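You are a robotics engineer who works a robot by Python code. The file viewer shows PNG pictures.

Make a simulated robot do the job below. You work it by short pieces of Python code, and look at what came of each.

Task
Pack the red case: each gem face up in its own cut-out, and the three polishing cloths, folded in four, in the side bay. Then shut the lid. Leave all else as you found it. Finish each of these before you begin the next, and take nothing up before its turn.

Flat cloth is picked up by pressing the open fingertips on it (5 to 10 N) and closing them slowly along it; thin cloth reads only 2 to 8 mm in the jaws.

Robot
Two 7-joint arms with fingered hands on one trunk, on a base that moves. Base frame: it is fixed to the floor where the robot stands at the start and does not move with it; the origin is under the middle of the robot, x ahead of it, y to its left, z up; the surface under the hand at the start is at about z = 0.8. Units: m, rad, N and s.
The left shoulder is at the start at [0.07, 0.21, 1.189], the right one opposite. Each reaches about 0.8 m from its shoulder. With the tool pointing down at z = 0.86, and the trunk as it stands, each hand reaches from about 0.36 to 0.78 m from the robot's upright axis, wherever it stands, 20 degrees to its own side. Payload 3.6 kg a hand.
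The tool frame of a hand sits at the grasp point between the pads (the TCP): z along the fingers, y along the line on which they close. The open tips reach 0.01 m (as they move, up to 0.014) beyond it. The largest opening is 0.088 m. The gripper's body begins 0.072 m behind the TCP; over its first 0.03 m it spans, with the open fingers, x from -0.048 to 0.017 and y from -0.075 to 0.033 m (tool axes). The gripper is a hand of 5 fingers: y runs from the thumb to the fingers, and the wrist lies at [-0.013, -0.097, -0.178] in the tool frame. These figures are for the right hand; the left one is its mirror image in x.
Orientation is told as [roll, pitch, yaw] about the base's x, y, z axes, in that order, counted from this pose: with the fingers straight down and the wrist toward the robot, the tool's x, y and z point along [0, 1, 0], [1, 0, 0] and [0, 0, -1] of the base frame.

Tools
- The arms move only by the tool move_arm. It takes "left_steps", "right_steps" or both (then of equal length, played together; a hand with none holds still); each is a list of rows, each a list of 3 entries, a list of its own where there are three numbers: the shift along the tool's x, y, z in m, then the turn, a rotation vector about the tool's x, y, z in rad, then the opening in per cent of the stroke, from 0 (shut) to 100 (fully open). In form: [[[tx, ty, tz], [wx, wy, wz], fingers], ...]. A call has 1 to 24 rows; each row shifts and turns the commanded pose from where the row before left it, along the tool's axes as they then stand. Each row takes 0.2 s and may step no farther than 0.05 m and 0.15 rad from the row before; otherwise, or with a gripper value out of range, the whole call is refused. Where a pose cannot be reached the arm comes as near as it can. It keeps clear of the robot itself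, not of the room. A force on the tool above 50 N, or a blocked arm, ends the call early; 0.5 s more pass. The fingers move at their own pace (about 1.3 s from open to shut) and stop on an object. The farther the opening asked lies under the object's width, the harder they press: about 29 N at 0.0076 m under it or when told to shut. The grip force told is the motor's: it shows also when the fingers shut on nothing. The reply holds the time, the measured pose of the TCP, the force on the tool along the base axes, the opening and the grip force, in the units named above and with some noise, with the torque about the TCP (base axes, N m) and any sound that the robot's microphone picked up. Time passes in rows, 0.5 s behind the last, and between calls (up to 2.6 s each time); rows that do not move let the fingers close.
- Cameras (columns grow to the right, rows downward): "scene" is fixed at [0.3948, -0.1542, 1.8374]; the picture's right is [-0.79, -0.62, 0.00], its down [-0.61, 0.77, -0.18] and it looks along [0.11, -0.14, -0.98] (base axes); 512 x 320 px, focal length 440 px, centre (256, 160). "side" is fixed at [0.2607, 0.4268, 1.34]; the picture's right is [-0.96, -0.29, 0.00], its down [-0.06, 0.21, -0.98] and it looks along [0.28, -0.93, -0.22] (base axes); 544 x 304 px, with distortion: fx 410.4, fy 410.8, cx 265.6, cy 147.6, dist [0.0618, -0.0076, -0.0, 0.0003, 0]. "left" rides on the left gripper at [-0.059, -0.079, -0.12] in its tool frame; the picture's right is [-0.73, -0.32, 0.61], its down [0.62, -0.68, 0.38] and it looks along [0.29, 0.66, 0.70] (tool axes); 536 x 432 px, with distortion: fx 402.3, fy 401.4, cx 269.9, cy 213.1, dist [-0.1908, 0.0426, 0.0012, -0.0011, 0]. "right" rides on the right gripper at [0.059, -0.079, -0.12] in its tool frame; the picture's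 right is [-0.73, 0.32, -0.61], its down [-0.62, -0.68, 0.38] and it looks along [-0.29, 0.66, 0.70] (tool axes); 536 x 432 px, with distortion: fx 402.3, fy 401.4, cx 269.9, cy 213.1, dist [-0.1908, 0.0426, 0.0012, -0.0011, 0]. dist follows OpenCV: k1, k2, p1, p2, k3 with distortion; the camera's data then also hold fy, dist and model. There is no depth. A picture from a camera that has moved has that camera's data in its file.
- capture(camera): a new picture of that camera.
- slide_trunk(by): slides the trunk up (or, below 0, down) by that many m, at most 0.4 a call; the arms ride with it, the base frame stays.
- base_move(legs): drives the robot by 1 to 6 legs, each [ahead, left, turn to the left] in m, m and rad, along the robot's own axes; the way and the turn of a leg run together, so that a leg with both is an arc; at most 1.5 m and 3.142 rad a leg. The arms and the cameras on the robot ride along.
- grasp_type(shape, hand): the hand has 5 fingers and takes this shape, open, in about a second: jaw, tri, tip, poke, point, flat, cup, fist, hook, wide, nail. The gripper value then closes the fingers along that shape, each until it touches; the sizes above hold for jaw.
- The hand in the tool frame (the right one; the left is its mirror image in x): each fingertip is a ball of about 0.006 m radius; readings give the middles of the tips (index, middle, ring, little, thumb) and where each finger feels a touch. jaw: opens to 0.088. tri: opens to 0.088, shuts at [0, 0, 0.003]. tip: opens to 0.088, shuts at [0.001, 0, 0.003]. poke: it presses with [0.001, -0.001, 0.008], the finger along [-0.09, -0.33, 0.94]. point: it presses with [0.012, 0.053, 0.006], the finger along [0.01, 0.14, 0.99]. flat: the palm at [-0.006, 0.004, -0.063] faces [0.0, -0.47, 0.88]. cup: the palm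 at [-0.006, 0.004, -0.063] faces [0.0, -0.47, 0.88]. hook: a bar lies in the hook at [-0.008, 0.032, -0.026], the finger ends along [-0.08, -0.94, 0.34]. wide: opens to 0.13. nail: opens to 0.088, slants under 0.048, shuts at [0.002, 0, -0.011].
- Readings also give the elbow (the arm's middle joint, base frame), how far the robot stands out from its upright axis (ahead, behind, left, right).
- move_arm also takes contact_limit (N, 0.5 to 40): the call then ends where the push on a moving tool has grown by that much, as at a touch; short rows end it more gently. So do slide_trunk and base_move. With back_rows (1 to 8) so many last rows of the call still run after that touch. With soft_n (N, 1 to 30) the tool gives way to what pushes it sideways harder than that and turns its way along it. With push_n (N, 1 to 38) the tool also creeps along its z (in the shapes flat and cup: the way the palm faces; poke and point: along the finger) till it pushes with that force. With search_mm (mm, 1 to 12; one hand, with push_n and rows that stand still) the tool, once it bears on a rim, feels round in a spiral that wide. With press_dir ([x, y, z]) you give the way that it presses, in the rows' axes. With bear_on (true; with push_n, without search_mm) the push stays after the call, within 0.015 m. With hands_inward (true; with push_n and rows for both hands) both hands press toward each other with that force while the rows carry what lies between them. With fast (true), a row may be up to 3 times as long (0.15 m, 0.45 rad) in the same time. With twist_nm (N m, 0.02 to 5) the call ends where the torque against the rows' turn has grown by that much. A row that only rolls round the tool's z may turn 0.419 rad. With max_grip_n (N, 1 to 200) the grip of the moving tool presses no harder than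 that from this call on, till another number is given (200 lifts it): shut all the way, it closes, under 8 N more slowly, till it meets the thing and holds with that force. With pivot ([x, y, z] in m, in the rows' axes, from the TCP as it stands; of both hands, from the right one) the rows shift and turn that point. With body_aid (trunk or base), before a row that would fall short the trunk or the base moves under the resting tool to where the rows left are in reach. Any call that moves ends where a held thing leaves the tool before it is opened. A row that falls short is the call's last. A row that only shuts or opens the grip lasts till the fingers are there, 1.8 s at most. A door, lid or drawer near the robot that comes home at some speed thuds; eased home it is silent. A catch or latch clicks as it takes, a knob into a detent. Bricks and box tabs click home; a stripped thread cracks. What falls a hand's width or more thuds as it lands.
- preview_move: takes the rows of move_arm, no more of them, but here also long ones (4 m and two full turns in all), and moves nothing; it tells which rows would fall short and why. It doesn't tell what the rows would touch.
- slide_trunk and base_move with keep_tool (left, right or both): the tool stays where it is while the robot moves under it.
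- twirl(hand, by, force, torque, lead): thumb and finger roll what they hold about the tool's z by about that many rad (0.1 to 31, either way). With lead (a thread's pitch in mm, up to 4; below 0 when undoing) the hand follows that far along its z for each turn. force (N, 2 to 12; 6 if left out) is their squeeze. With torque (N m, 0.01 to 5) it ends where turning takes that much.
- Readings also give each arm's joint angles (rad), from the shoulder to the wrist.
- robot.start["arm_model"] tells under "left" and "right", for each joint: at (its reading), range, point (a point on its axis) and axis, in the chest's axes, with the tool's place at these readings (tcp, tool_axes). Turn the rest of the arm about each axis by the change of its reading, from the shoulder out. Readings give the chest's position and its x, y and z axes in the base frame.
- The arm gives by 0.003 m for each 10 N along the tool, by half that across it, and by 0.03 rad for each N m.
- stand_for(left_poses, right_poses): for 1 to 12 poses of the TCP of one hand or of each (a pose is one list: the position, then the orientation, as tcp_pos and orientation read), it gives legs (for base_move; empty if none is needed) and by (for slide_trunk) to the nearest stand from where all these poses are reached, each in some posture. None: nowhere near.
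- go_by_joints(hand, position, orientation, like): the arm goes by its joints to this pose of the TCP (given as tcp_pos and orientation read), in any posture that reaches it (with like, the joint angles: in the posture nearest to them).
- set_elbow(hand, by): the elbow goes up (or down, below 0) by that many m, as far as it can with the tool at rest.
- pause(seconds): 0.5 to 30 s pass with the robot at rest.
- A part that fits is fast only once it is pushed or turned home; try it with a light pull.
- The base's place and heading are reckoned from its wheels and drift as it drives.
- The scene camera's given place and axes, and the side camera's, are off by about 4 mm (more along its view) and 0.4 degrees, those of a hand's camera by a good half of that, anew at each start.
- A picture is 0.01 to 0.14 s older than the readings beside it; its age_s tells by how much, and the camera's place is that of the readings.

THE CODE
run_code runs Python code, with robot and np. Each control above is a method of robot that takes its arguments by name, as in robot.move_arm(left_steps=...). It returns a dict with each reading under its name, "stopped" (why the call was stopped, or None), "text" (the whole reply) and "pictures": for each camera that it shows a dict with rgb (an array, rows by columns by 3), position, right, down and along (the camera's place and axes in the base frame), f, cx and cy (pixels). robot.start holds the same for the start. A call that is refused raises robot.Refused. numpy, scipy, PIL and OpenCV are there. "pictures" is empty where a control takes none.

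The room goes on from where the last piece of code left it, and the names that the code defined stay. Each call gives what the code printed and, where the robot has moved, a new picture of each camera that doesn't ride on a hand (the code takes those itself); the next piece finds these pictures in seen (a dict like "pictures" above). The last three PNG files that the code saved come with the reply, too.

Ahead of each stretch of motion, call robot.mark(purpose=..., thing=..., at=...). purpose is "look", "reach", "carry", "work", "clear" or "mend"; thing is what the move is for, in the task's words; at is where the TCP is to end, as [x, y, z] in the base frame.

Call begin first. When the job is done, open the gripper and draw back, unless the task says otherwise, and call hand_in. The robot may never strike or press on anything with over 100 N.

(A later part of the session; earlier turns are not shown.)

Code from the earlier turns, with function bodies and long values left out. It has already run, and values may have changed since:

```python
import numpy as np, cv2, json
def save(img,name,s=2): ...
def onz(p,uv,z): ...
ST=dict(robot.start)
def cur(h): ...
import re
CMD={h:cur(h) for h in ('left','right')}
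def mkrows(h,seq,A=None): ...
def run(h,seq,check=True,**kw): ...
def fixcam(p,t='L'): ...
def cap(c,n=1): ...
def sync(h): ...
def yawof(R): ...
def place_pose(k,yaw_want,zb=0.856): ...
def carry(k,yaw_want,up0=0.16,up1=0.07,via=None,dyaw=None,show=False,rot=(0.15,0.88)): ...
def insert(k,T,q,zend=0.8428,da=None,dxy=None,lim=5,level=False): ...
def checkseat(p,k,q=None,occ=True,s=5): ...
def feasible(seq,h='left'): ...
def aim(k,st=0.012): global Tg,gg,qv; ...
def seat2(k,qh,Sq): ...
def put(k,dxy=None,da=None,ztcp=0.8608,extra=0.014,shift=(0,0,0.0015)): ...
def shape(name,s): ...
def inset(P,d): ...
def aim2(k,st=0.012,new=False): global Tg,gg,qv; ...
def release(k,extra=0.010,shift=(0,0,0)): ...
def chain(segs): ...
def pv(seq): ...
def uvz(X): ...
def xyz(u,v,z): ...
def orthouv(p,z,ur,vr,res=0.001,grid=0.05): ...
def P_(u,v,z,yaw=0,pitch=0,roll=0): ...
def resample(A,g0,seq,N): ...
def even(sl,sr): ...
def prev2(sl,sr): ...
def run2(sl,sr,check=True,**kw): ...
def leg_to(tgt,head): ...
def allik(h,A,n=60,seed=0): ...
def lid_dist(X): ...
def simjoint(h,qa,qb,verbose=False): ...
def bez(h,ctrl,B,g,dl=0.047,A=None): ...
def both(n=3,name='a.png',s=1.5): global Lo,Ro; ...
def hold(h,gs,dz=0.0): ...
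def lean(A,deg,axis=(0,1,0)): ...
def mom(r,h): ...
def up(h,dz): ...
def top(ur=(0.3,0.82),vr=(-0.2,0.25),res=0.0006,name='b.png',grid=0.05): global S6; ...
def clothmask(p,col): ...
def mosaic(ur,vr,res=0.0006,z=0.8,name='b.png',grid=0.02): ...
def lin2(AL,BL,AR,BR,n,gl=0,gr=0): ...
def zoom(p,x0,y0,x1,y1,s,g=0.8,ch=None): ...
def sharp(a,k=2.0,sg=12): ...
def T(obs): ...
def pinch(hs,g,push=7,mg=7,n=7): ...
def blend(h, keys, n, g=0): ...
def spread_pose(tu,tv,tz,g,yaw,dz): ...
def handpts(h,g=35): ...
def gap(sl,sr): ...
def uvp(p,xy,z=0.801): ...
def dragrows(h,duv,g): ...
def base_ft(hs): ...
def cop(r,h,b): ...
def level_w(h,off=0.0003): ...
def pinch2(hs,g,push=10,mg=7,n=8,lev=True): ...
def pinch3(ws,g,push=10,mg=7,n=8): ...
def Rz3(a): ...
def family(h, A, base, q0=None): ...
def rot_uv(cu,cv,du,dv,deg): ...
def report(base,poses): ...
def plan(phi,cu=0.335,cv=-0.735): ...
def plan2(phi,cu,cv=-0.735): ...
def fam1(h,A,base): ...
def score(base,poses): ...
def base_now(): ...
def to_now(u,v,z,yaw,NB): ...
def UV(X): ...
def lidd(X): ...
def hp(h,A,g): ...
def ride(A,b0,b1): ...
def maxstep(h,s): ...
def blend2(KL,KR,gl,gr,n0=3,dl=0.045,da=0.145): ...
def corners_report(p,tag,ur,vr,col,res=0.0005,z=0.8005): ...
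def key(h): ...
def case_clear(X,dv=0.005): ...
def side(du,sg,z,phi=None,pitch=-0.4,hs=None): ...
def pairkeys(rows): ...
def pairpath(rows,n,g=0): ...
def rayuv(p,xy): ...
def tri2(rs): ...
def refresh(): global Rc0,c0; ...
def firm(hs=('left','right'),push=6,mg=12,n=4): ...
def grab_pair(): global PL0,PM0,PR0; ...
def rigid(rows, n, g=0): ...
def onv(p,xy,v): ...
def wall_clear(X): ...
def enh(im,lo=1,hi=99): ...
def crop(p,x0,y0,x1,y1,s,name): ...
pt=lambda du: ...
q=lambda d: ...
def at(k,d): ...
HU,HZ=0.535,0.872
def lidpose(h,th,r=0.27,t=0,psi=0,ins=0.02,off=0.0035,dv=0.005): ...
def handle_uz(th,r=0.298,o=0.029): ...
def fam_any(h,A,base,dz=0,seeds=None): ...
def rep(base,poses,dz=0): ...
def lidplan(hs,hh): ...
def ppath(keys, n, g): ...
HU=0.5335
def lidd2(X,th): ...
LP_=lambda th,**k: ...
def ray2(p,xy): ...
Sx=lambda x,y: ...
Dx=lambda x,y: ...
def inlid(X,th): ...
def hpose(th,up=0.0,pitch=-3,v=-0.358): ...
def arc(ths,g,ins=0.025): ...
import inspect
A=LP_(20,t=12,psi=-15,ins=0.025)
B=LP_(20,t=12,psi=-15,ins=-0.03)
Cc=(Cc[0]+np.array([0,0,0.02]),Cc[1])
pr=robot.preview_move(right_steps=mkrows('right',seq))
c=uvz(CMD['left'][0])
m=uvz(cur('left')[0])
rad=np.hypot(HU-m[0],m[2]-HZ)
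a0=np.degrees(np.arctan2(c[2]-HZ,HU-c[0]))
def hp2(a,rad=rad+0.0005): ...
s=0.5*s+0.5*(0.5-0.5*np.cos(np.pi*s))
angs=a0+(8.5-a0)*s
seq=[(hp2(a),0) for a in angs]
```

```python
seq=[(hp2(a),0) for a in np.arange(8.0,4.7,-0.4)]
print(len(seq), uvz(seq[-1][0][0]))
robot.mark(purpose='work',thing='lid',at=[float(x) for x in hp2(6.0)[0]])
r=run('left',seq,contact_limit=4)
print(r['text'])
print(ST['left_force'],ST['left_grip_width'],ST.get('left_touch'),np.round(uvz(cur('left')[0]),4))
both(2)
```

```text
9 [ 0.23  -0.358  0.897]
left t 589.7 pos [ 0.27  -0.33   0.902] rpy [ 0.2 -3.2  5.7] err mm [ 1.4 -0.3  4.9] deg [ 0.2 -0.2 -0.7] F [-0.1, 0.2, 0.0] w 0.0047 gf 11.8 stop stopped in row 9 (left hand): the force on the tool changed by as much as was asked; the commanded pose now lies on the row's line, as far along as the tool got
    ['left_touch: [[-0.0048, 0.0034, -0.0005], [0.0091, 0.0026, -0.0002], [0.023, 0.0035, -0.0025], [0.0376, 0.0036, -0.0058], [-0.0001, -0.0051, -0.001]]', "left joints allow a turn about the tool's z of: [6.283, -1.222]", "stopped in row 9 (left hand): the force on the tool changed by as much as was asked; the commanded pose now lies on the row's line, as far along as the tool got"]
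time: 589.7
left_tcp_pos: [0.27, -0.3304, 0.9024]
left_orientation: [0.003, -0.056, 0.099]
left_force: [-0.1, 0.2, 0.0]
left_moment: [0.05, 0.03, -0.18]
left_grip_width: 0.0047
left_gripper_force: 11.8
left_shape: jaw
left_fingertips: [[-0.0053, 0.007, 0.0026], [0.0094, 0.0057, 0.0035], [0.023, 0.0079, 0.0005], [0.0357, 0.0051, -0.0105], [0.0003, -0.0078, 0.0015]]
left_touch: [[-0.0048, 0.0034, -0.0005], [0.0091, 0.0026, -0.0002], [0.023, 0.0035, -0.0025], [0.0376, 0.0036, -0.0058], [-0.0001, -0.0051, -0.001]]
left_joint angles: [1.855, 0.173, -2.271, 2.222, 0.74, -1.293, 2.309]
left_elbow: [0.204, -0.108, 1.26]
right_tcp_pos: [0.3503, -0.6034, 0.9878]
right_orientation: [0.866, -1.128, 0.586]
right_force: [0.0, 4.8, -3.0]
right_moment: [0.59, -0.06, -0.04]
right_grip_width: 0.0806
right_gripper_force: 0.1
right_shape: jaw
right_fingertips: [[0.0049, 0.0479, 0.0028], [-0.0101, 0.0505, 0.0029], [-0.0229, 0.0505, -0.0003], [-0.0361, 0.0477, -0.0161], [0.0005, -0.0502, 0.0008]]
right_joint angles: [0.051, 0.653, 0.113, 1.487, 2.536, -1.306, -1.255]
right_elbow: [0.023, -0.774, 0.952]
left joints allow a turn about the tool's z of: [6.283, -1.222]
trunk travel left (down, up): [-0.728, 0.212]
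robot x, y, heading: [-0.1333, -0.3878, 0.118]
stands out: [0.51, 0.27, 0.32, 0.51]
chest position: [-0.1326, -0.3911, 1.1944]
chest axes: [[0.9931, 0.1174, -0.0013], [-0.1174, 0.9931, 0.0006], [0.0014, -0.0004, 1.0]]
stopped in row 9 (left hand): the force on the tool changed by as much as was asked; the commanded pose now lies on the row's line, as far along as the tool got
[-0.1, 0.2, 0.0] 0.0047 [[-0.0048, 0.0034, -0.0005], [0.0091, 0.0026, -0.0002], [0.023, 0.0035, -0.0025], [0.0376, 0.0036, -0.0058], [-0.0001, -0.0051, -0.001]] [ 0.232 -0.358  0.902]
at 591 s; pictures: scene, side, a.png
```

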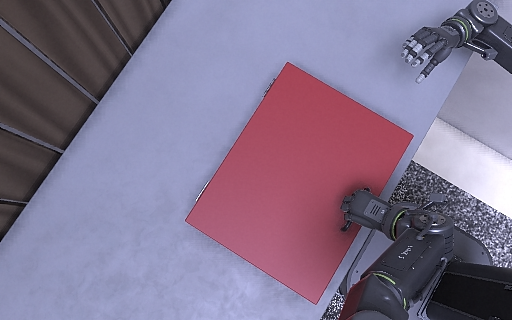

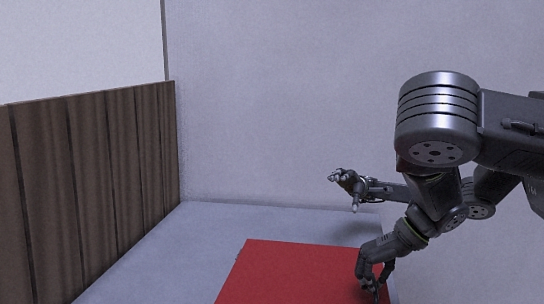

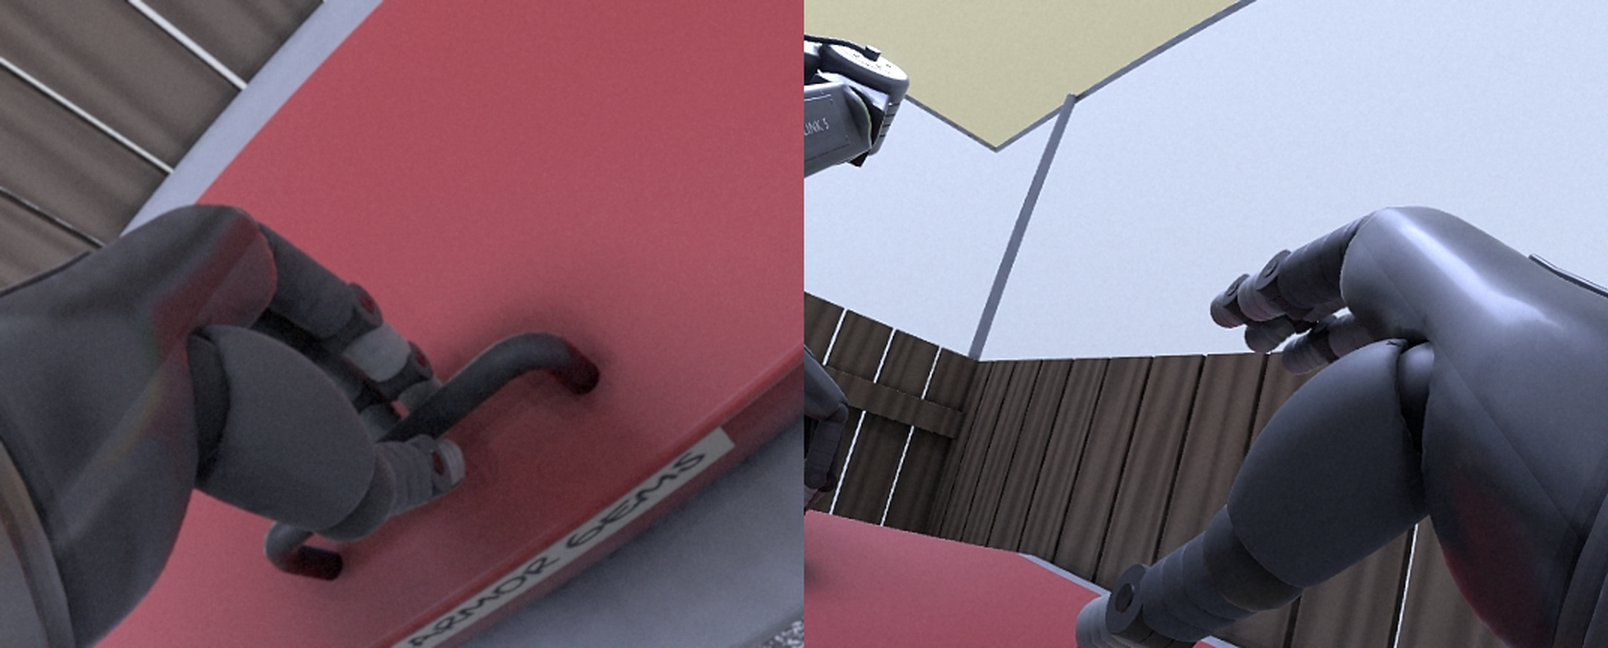

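```python
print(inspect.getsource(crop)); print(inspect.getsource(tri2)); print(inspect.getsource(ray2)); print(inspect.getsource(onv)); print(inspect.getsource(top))
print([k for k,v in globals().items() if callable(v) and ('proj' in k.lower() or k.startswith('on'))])
L=cap('left',6); S=cap('side',6); C=cap('scene',6)
crop(L,250,200,536,432,4,'a.png'); crop(S,200,200,420,304,5,'b.png'); crop(C,170,40,440,320,3.5,'c.png')
```

```text
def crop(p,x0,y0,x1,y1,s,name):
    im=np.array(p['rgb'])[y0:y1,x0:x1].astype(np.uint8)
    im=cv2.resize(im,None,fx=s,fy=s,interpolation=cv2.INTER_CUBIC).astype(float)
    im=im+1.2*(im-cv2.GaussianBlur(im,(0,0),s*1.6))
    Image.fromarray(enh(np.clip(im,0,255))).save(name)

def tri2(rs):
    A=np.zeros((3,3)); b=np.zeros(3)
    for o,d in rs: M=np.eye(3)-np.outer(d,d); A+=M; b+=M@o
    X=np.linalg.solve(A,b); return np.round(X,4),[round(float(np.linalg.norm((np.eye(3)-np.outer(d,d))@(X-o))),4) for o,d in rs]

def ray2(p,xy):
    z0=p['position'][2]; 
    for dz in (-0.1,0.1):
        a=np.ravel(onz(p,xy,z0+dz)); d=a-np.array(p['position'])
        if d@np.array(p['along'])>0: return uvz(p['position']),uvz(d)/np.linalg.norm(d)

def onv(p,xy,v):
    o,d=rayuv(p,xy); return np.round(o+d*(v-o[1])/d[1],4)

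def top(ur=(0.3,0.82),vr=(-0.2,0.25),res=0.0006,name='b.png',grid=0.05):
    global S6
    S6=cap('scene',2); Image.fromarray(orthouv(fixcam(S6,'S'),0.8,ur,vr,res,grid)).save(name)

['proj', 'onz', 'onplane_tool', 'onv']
at 600 s; pictures: a.png, b.png, c.png
```

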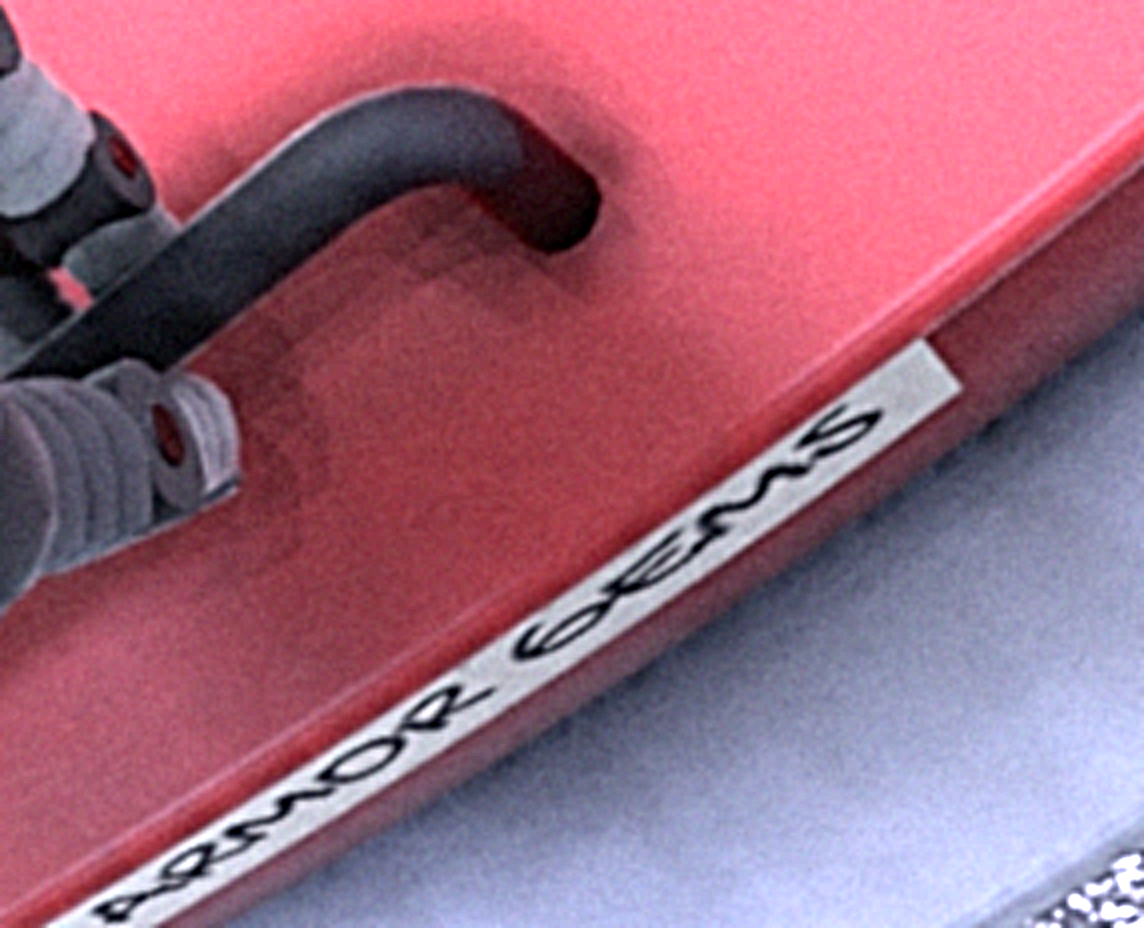

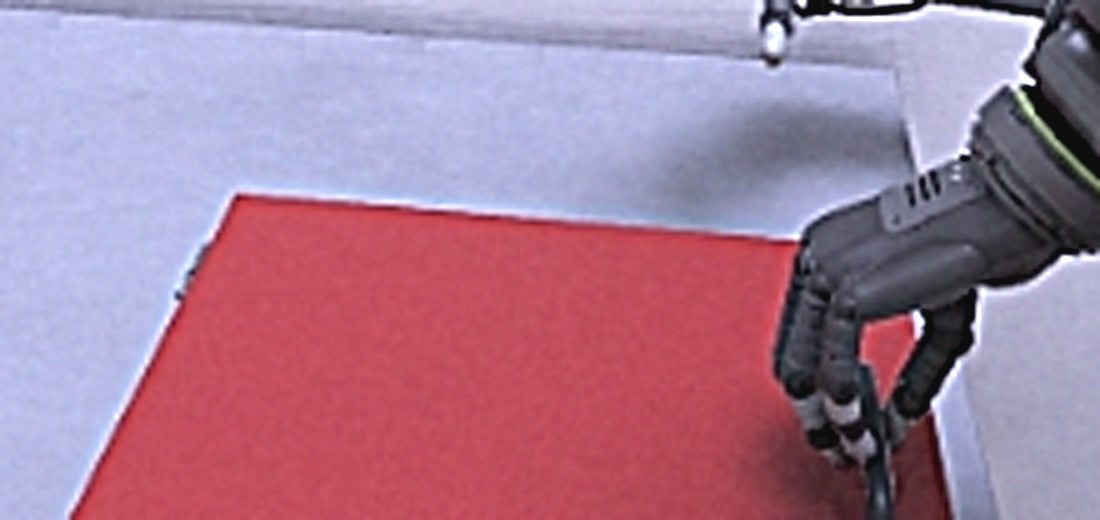

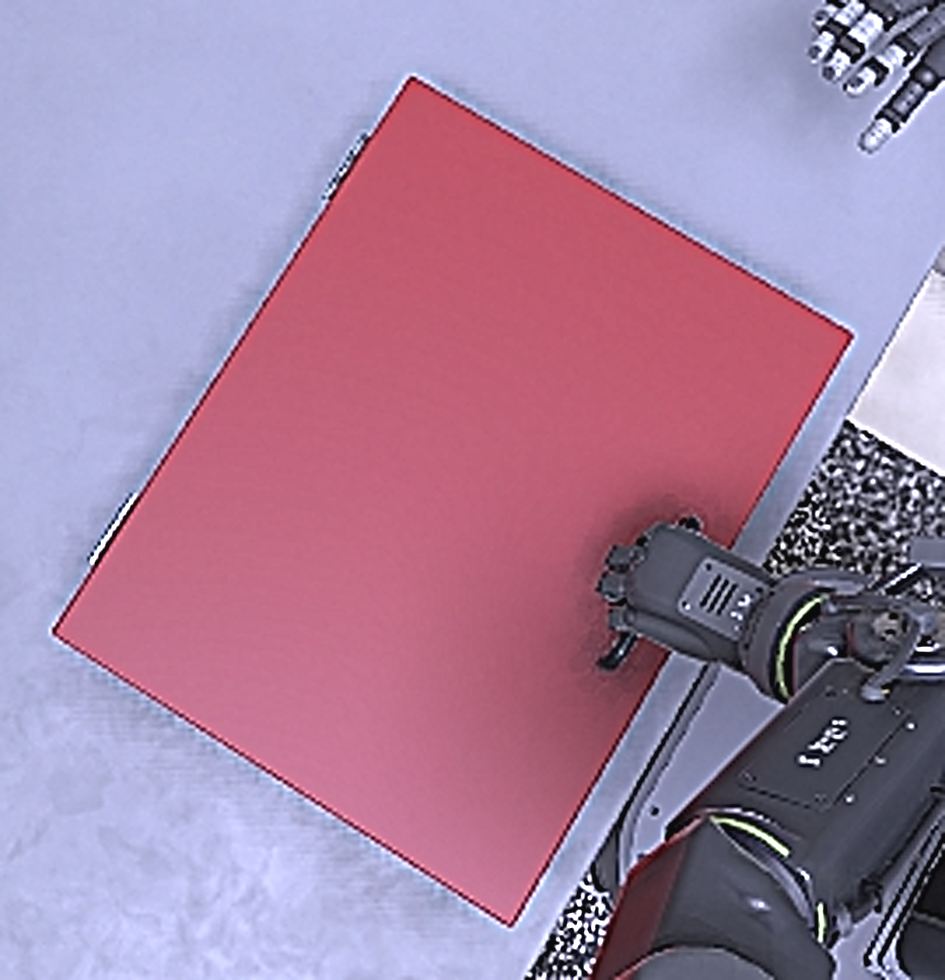

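```python
def edge_side(S,x0=252,x1=355):
    im=np.array(S['rgb']).astype(float); red=im[...,0]-im[...,2]
    pts=[]
    for x in range(x0,x1,2):
        col=red[225:262,x]; lo,hi=np.median(col[:6]),np.median(col[-5:]); 
        k=np.argmax(col>(lo+hi)/2); y=225+k-1+((lo+hi)/2-col[k-1])/(col[k]-col[k-1]); pts.append((x,y))
    return np.array(pts)
pts=edge_side(S)
for SS in (S,):
    W=np.array([onv(SS,p,-0.566) for p in pts]); k=np.polyfit(W[:,0],W[:,2],1); print('raw',W[0],W[-1],'slope deg',-np.degrees(np.arctan(k[0])))
try:
    SS=fixcam(S,'D'); W=np.array([onv(SS,p,-0.566) for p in pts]); k=np.polyfit(W[:,0],W[:,2],1); print('fix',W[0],W[-1],'slope deg',-np.degrees(np.arctan(k[0])))
except Exception as e: print(e)
cs=np.array([(413,76),(853,335),(511,926),(53,632)])/3.5+np.array([170,40])-0.36
CC=fixcam(C,'S'); Q=[uvz(np.ravel(onz(CC,c,0.877))) for c in cs]; print(np.round(Q,4))
print('hinge-side width',np.linalg.norm(Q[0]-Q[3]),'front width',np.linalg.norm(Q[1]-Q[2]))
```

```text
raw [ 0.516 -0.566  0.878] [ 0.259 -0.566  0.877] slope deg -0.13649842385294364
'D'
[[ 0.529 -0.564  0.877]
 [ 0.2   -0.563  0.877]
 [ 0.201 -0.136  0.877]
 [ 0.53  -0.137  0.877]]
hinge-side width 0.42732404270653596 front width 0.42658254727578976
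at 600 s; pictures: none, as the robot has not moved
```

```python
sync('left'); p0=CMD['left']; m=uvz(p0[0]); print(m)
keys=[(0,p0),(0.35,P_(m[0],m[1],m[2]+0.04,pitch=-3)),(1,P_(m[0]-0.01,m[1]+0.06,m[2]+0.16,pitch=-3))]
path=ppath(keys,8,50)
seq=[(p0,45)]+[(p,g) for (p,_),g in zip(path,[45,45,50,65,80,100,100,100])]
robot.mark(purpose='clear',thing='lid',at=[float(x) for x in seq[-1][0][0]])
r=run('left',seq)
if r: print([l for l in r['text'].split('\n') if not re.match(r'(left_|right_|chest)',l)])
both(2)
```

```text
[ 0.232 -0.358  0.902]
left t 604.4 pos [ 0.253 -0.271  1.063] rpy [-0.4 -2.9  7.2] err mm [-0.7  0.9  0.2] deg [-0.4  0.   0.8] F [-0.3, 0.1, 0.2] w 0.088 gf 0.1 stop None
    ["left joints allow a turn about the tool's z of: [1.047, -2.094]"]
['time: 604.4', "left joints allow a turn about the tool's z of: [1.047, -2.094]", 'trunk travel left (down, up): [-0.728, 0.212]', 'robot x, y, heading: [-0.1333, -0.3878, 0.118]', 'stands out: [0.51, 0.27, 0.41, 0.51]']
at 606 s; pictures: scene, side, a.png
```

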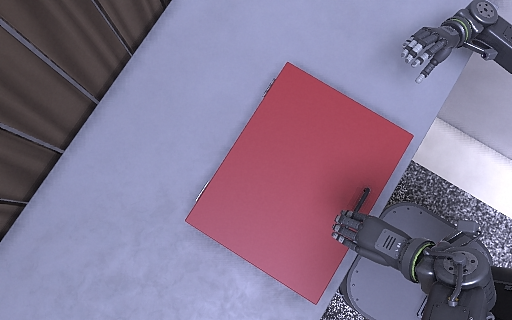

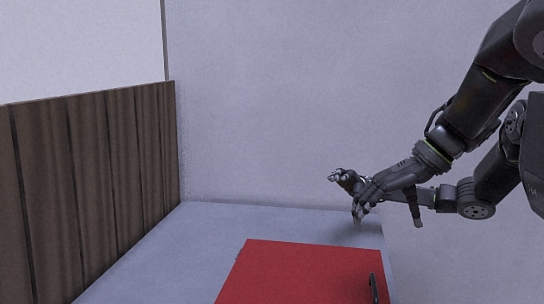

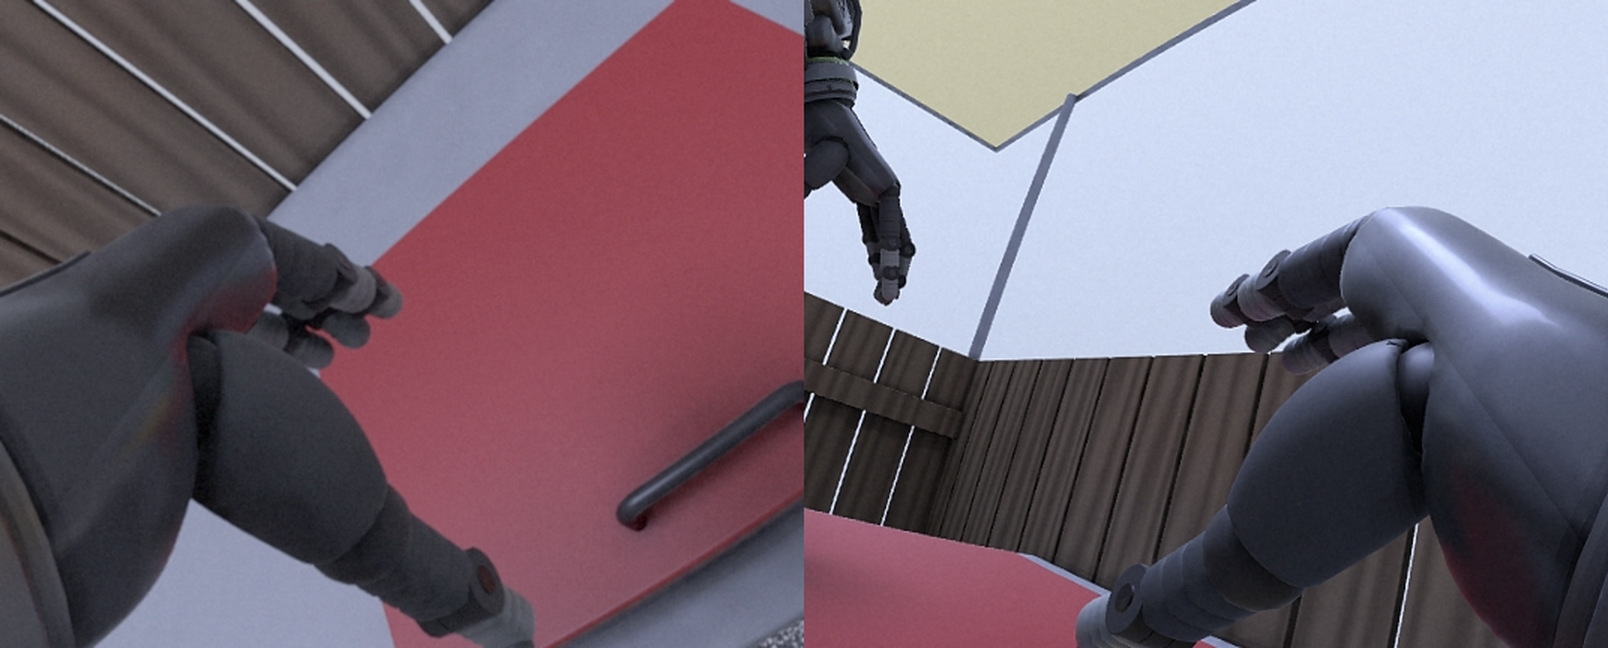

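```python
S=cap('side',4); C=cap('scene',3)
pts=edge_side(S,252,372); W=np.array([onv(S,p,-0.566) for p in pts]); k=np.polyfit(W[:,0],W[:,2],1); print(W[0],W[-1],'slope deg',-np.degrees(np.arctan(k[0])))
save(C['rgb'],'a.png',2); crop(S,200,200,420,304,5,'b.png')
```

```text
[ 0.516 -0.566  0.878] [ 0.221 -0.566  0.877] slope deg -0.23242673558369578
at 611 s; pictures: a.png, b.png
```

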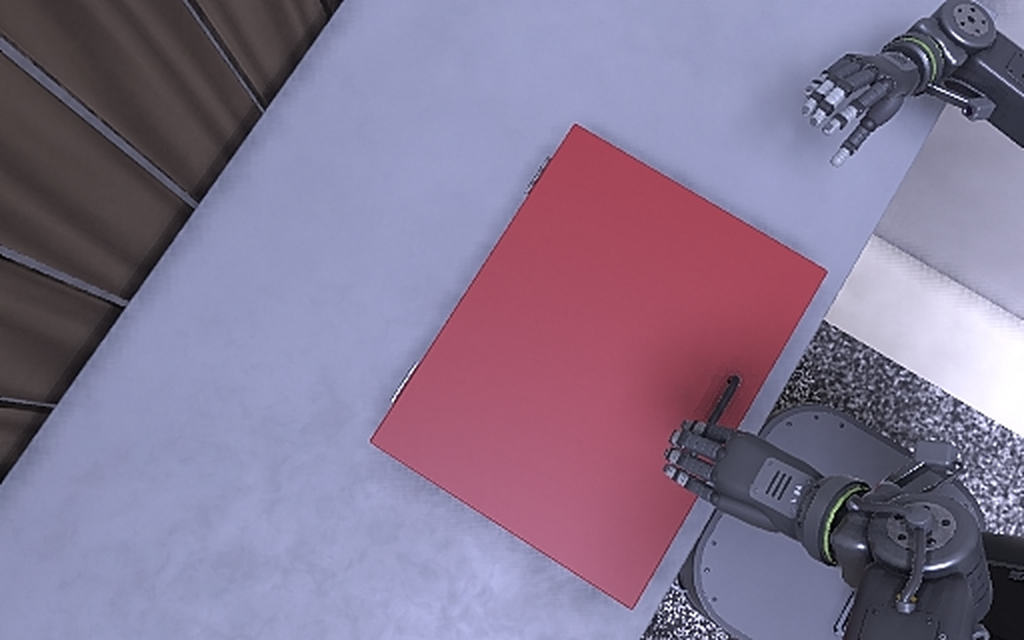

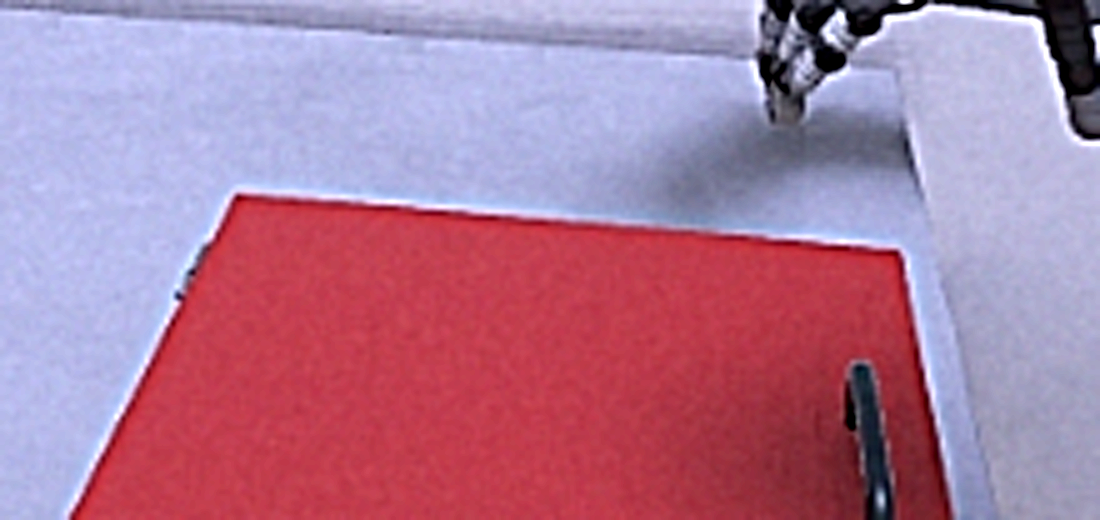

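Request:
hand_in()

```text
Handed in.
```

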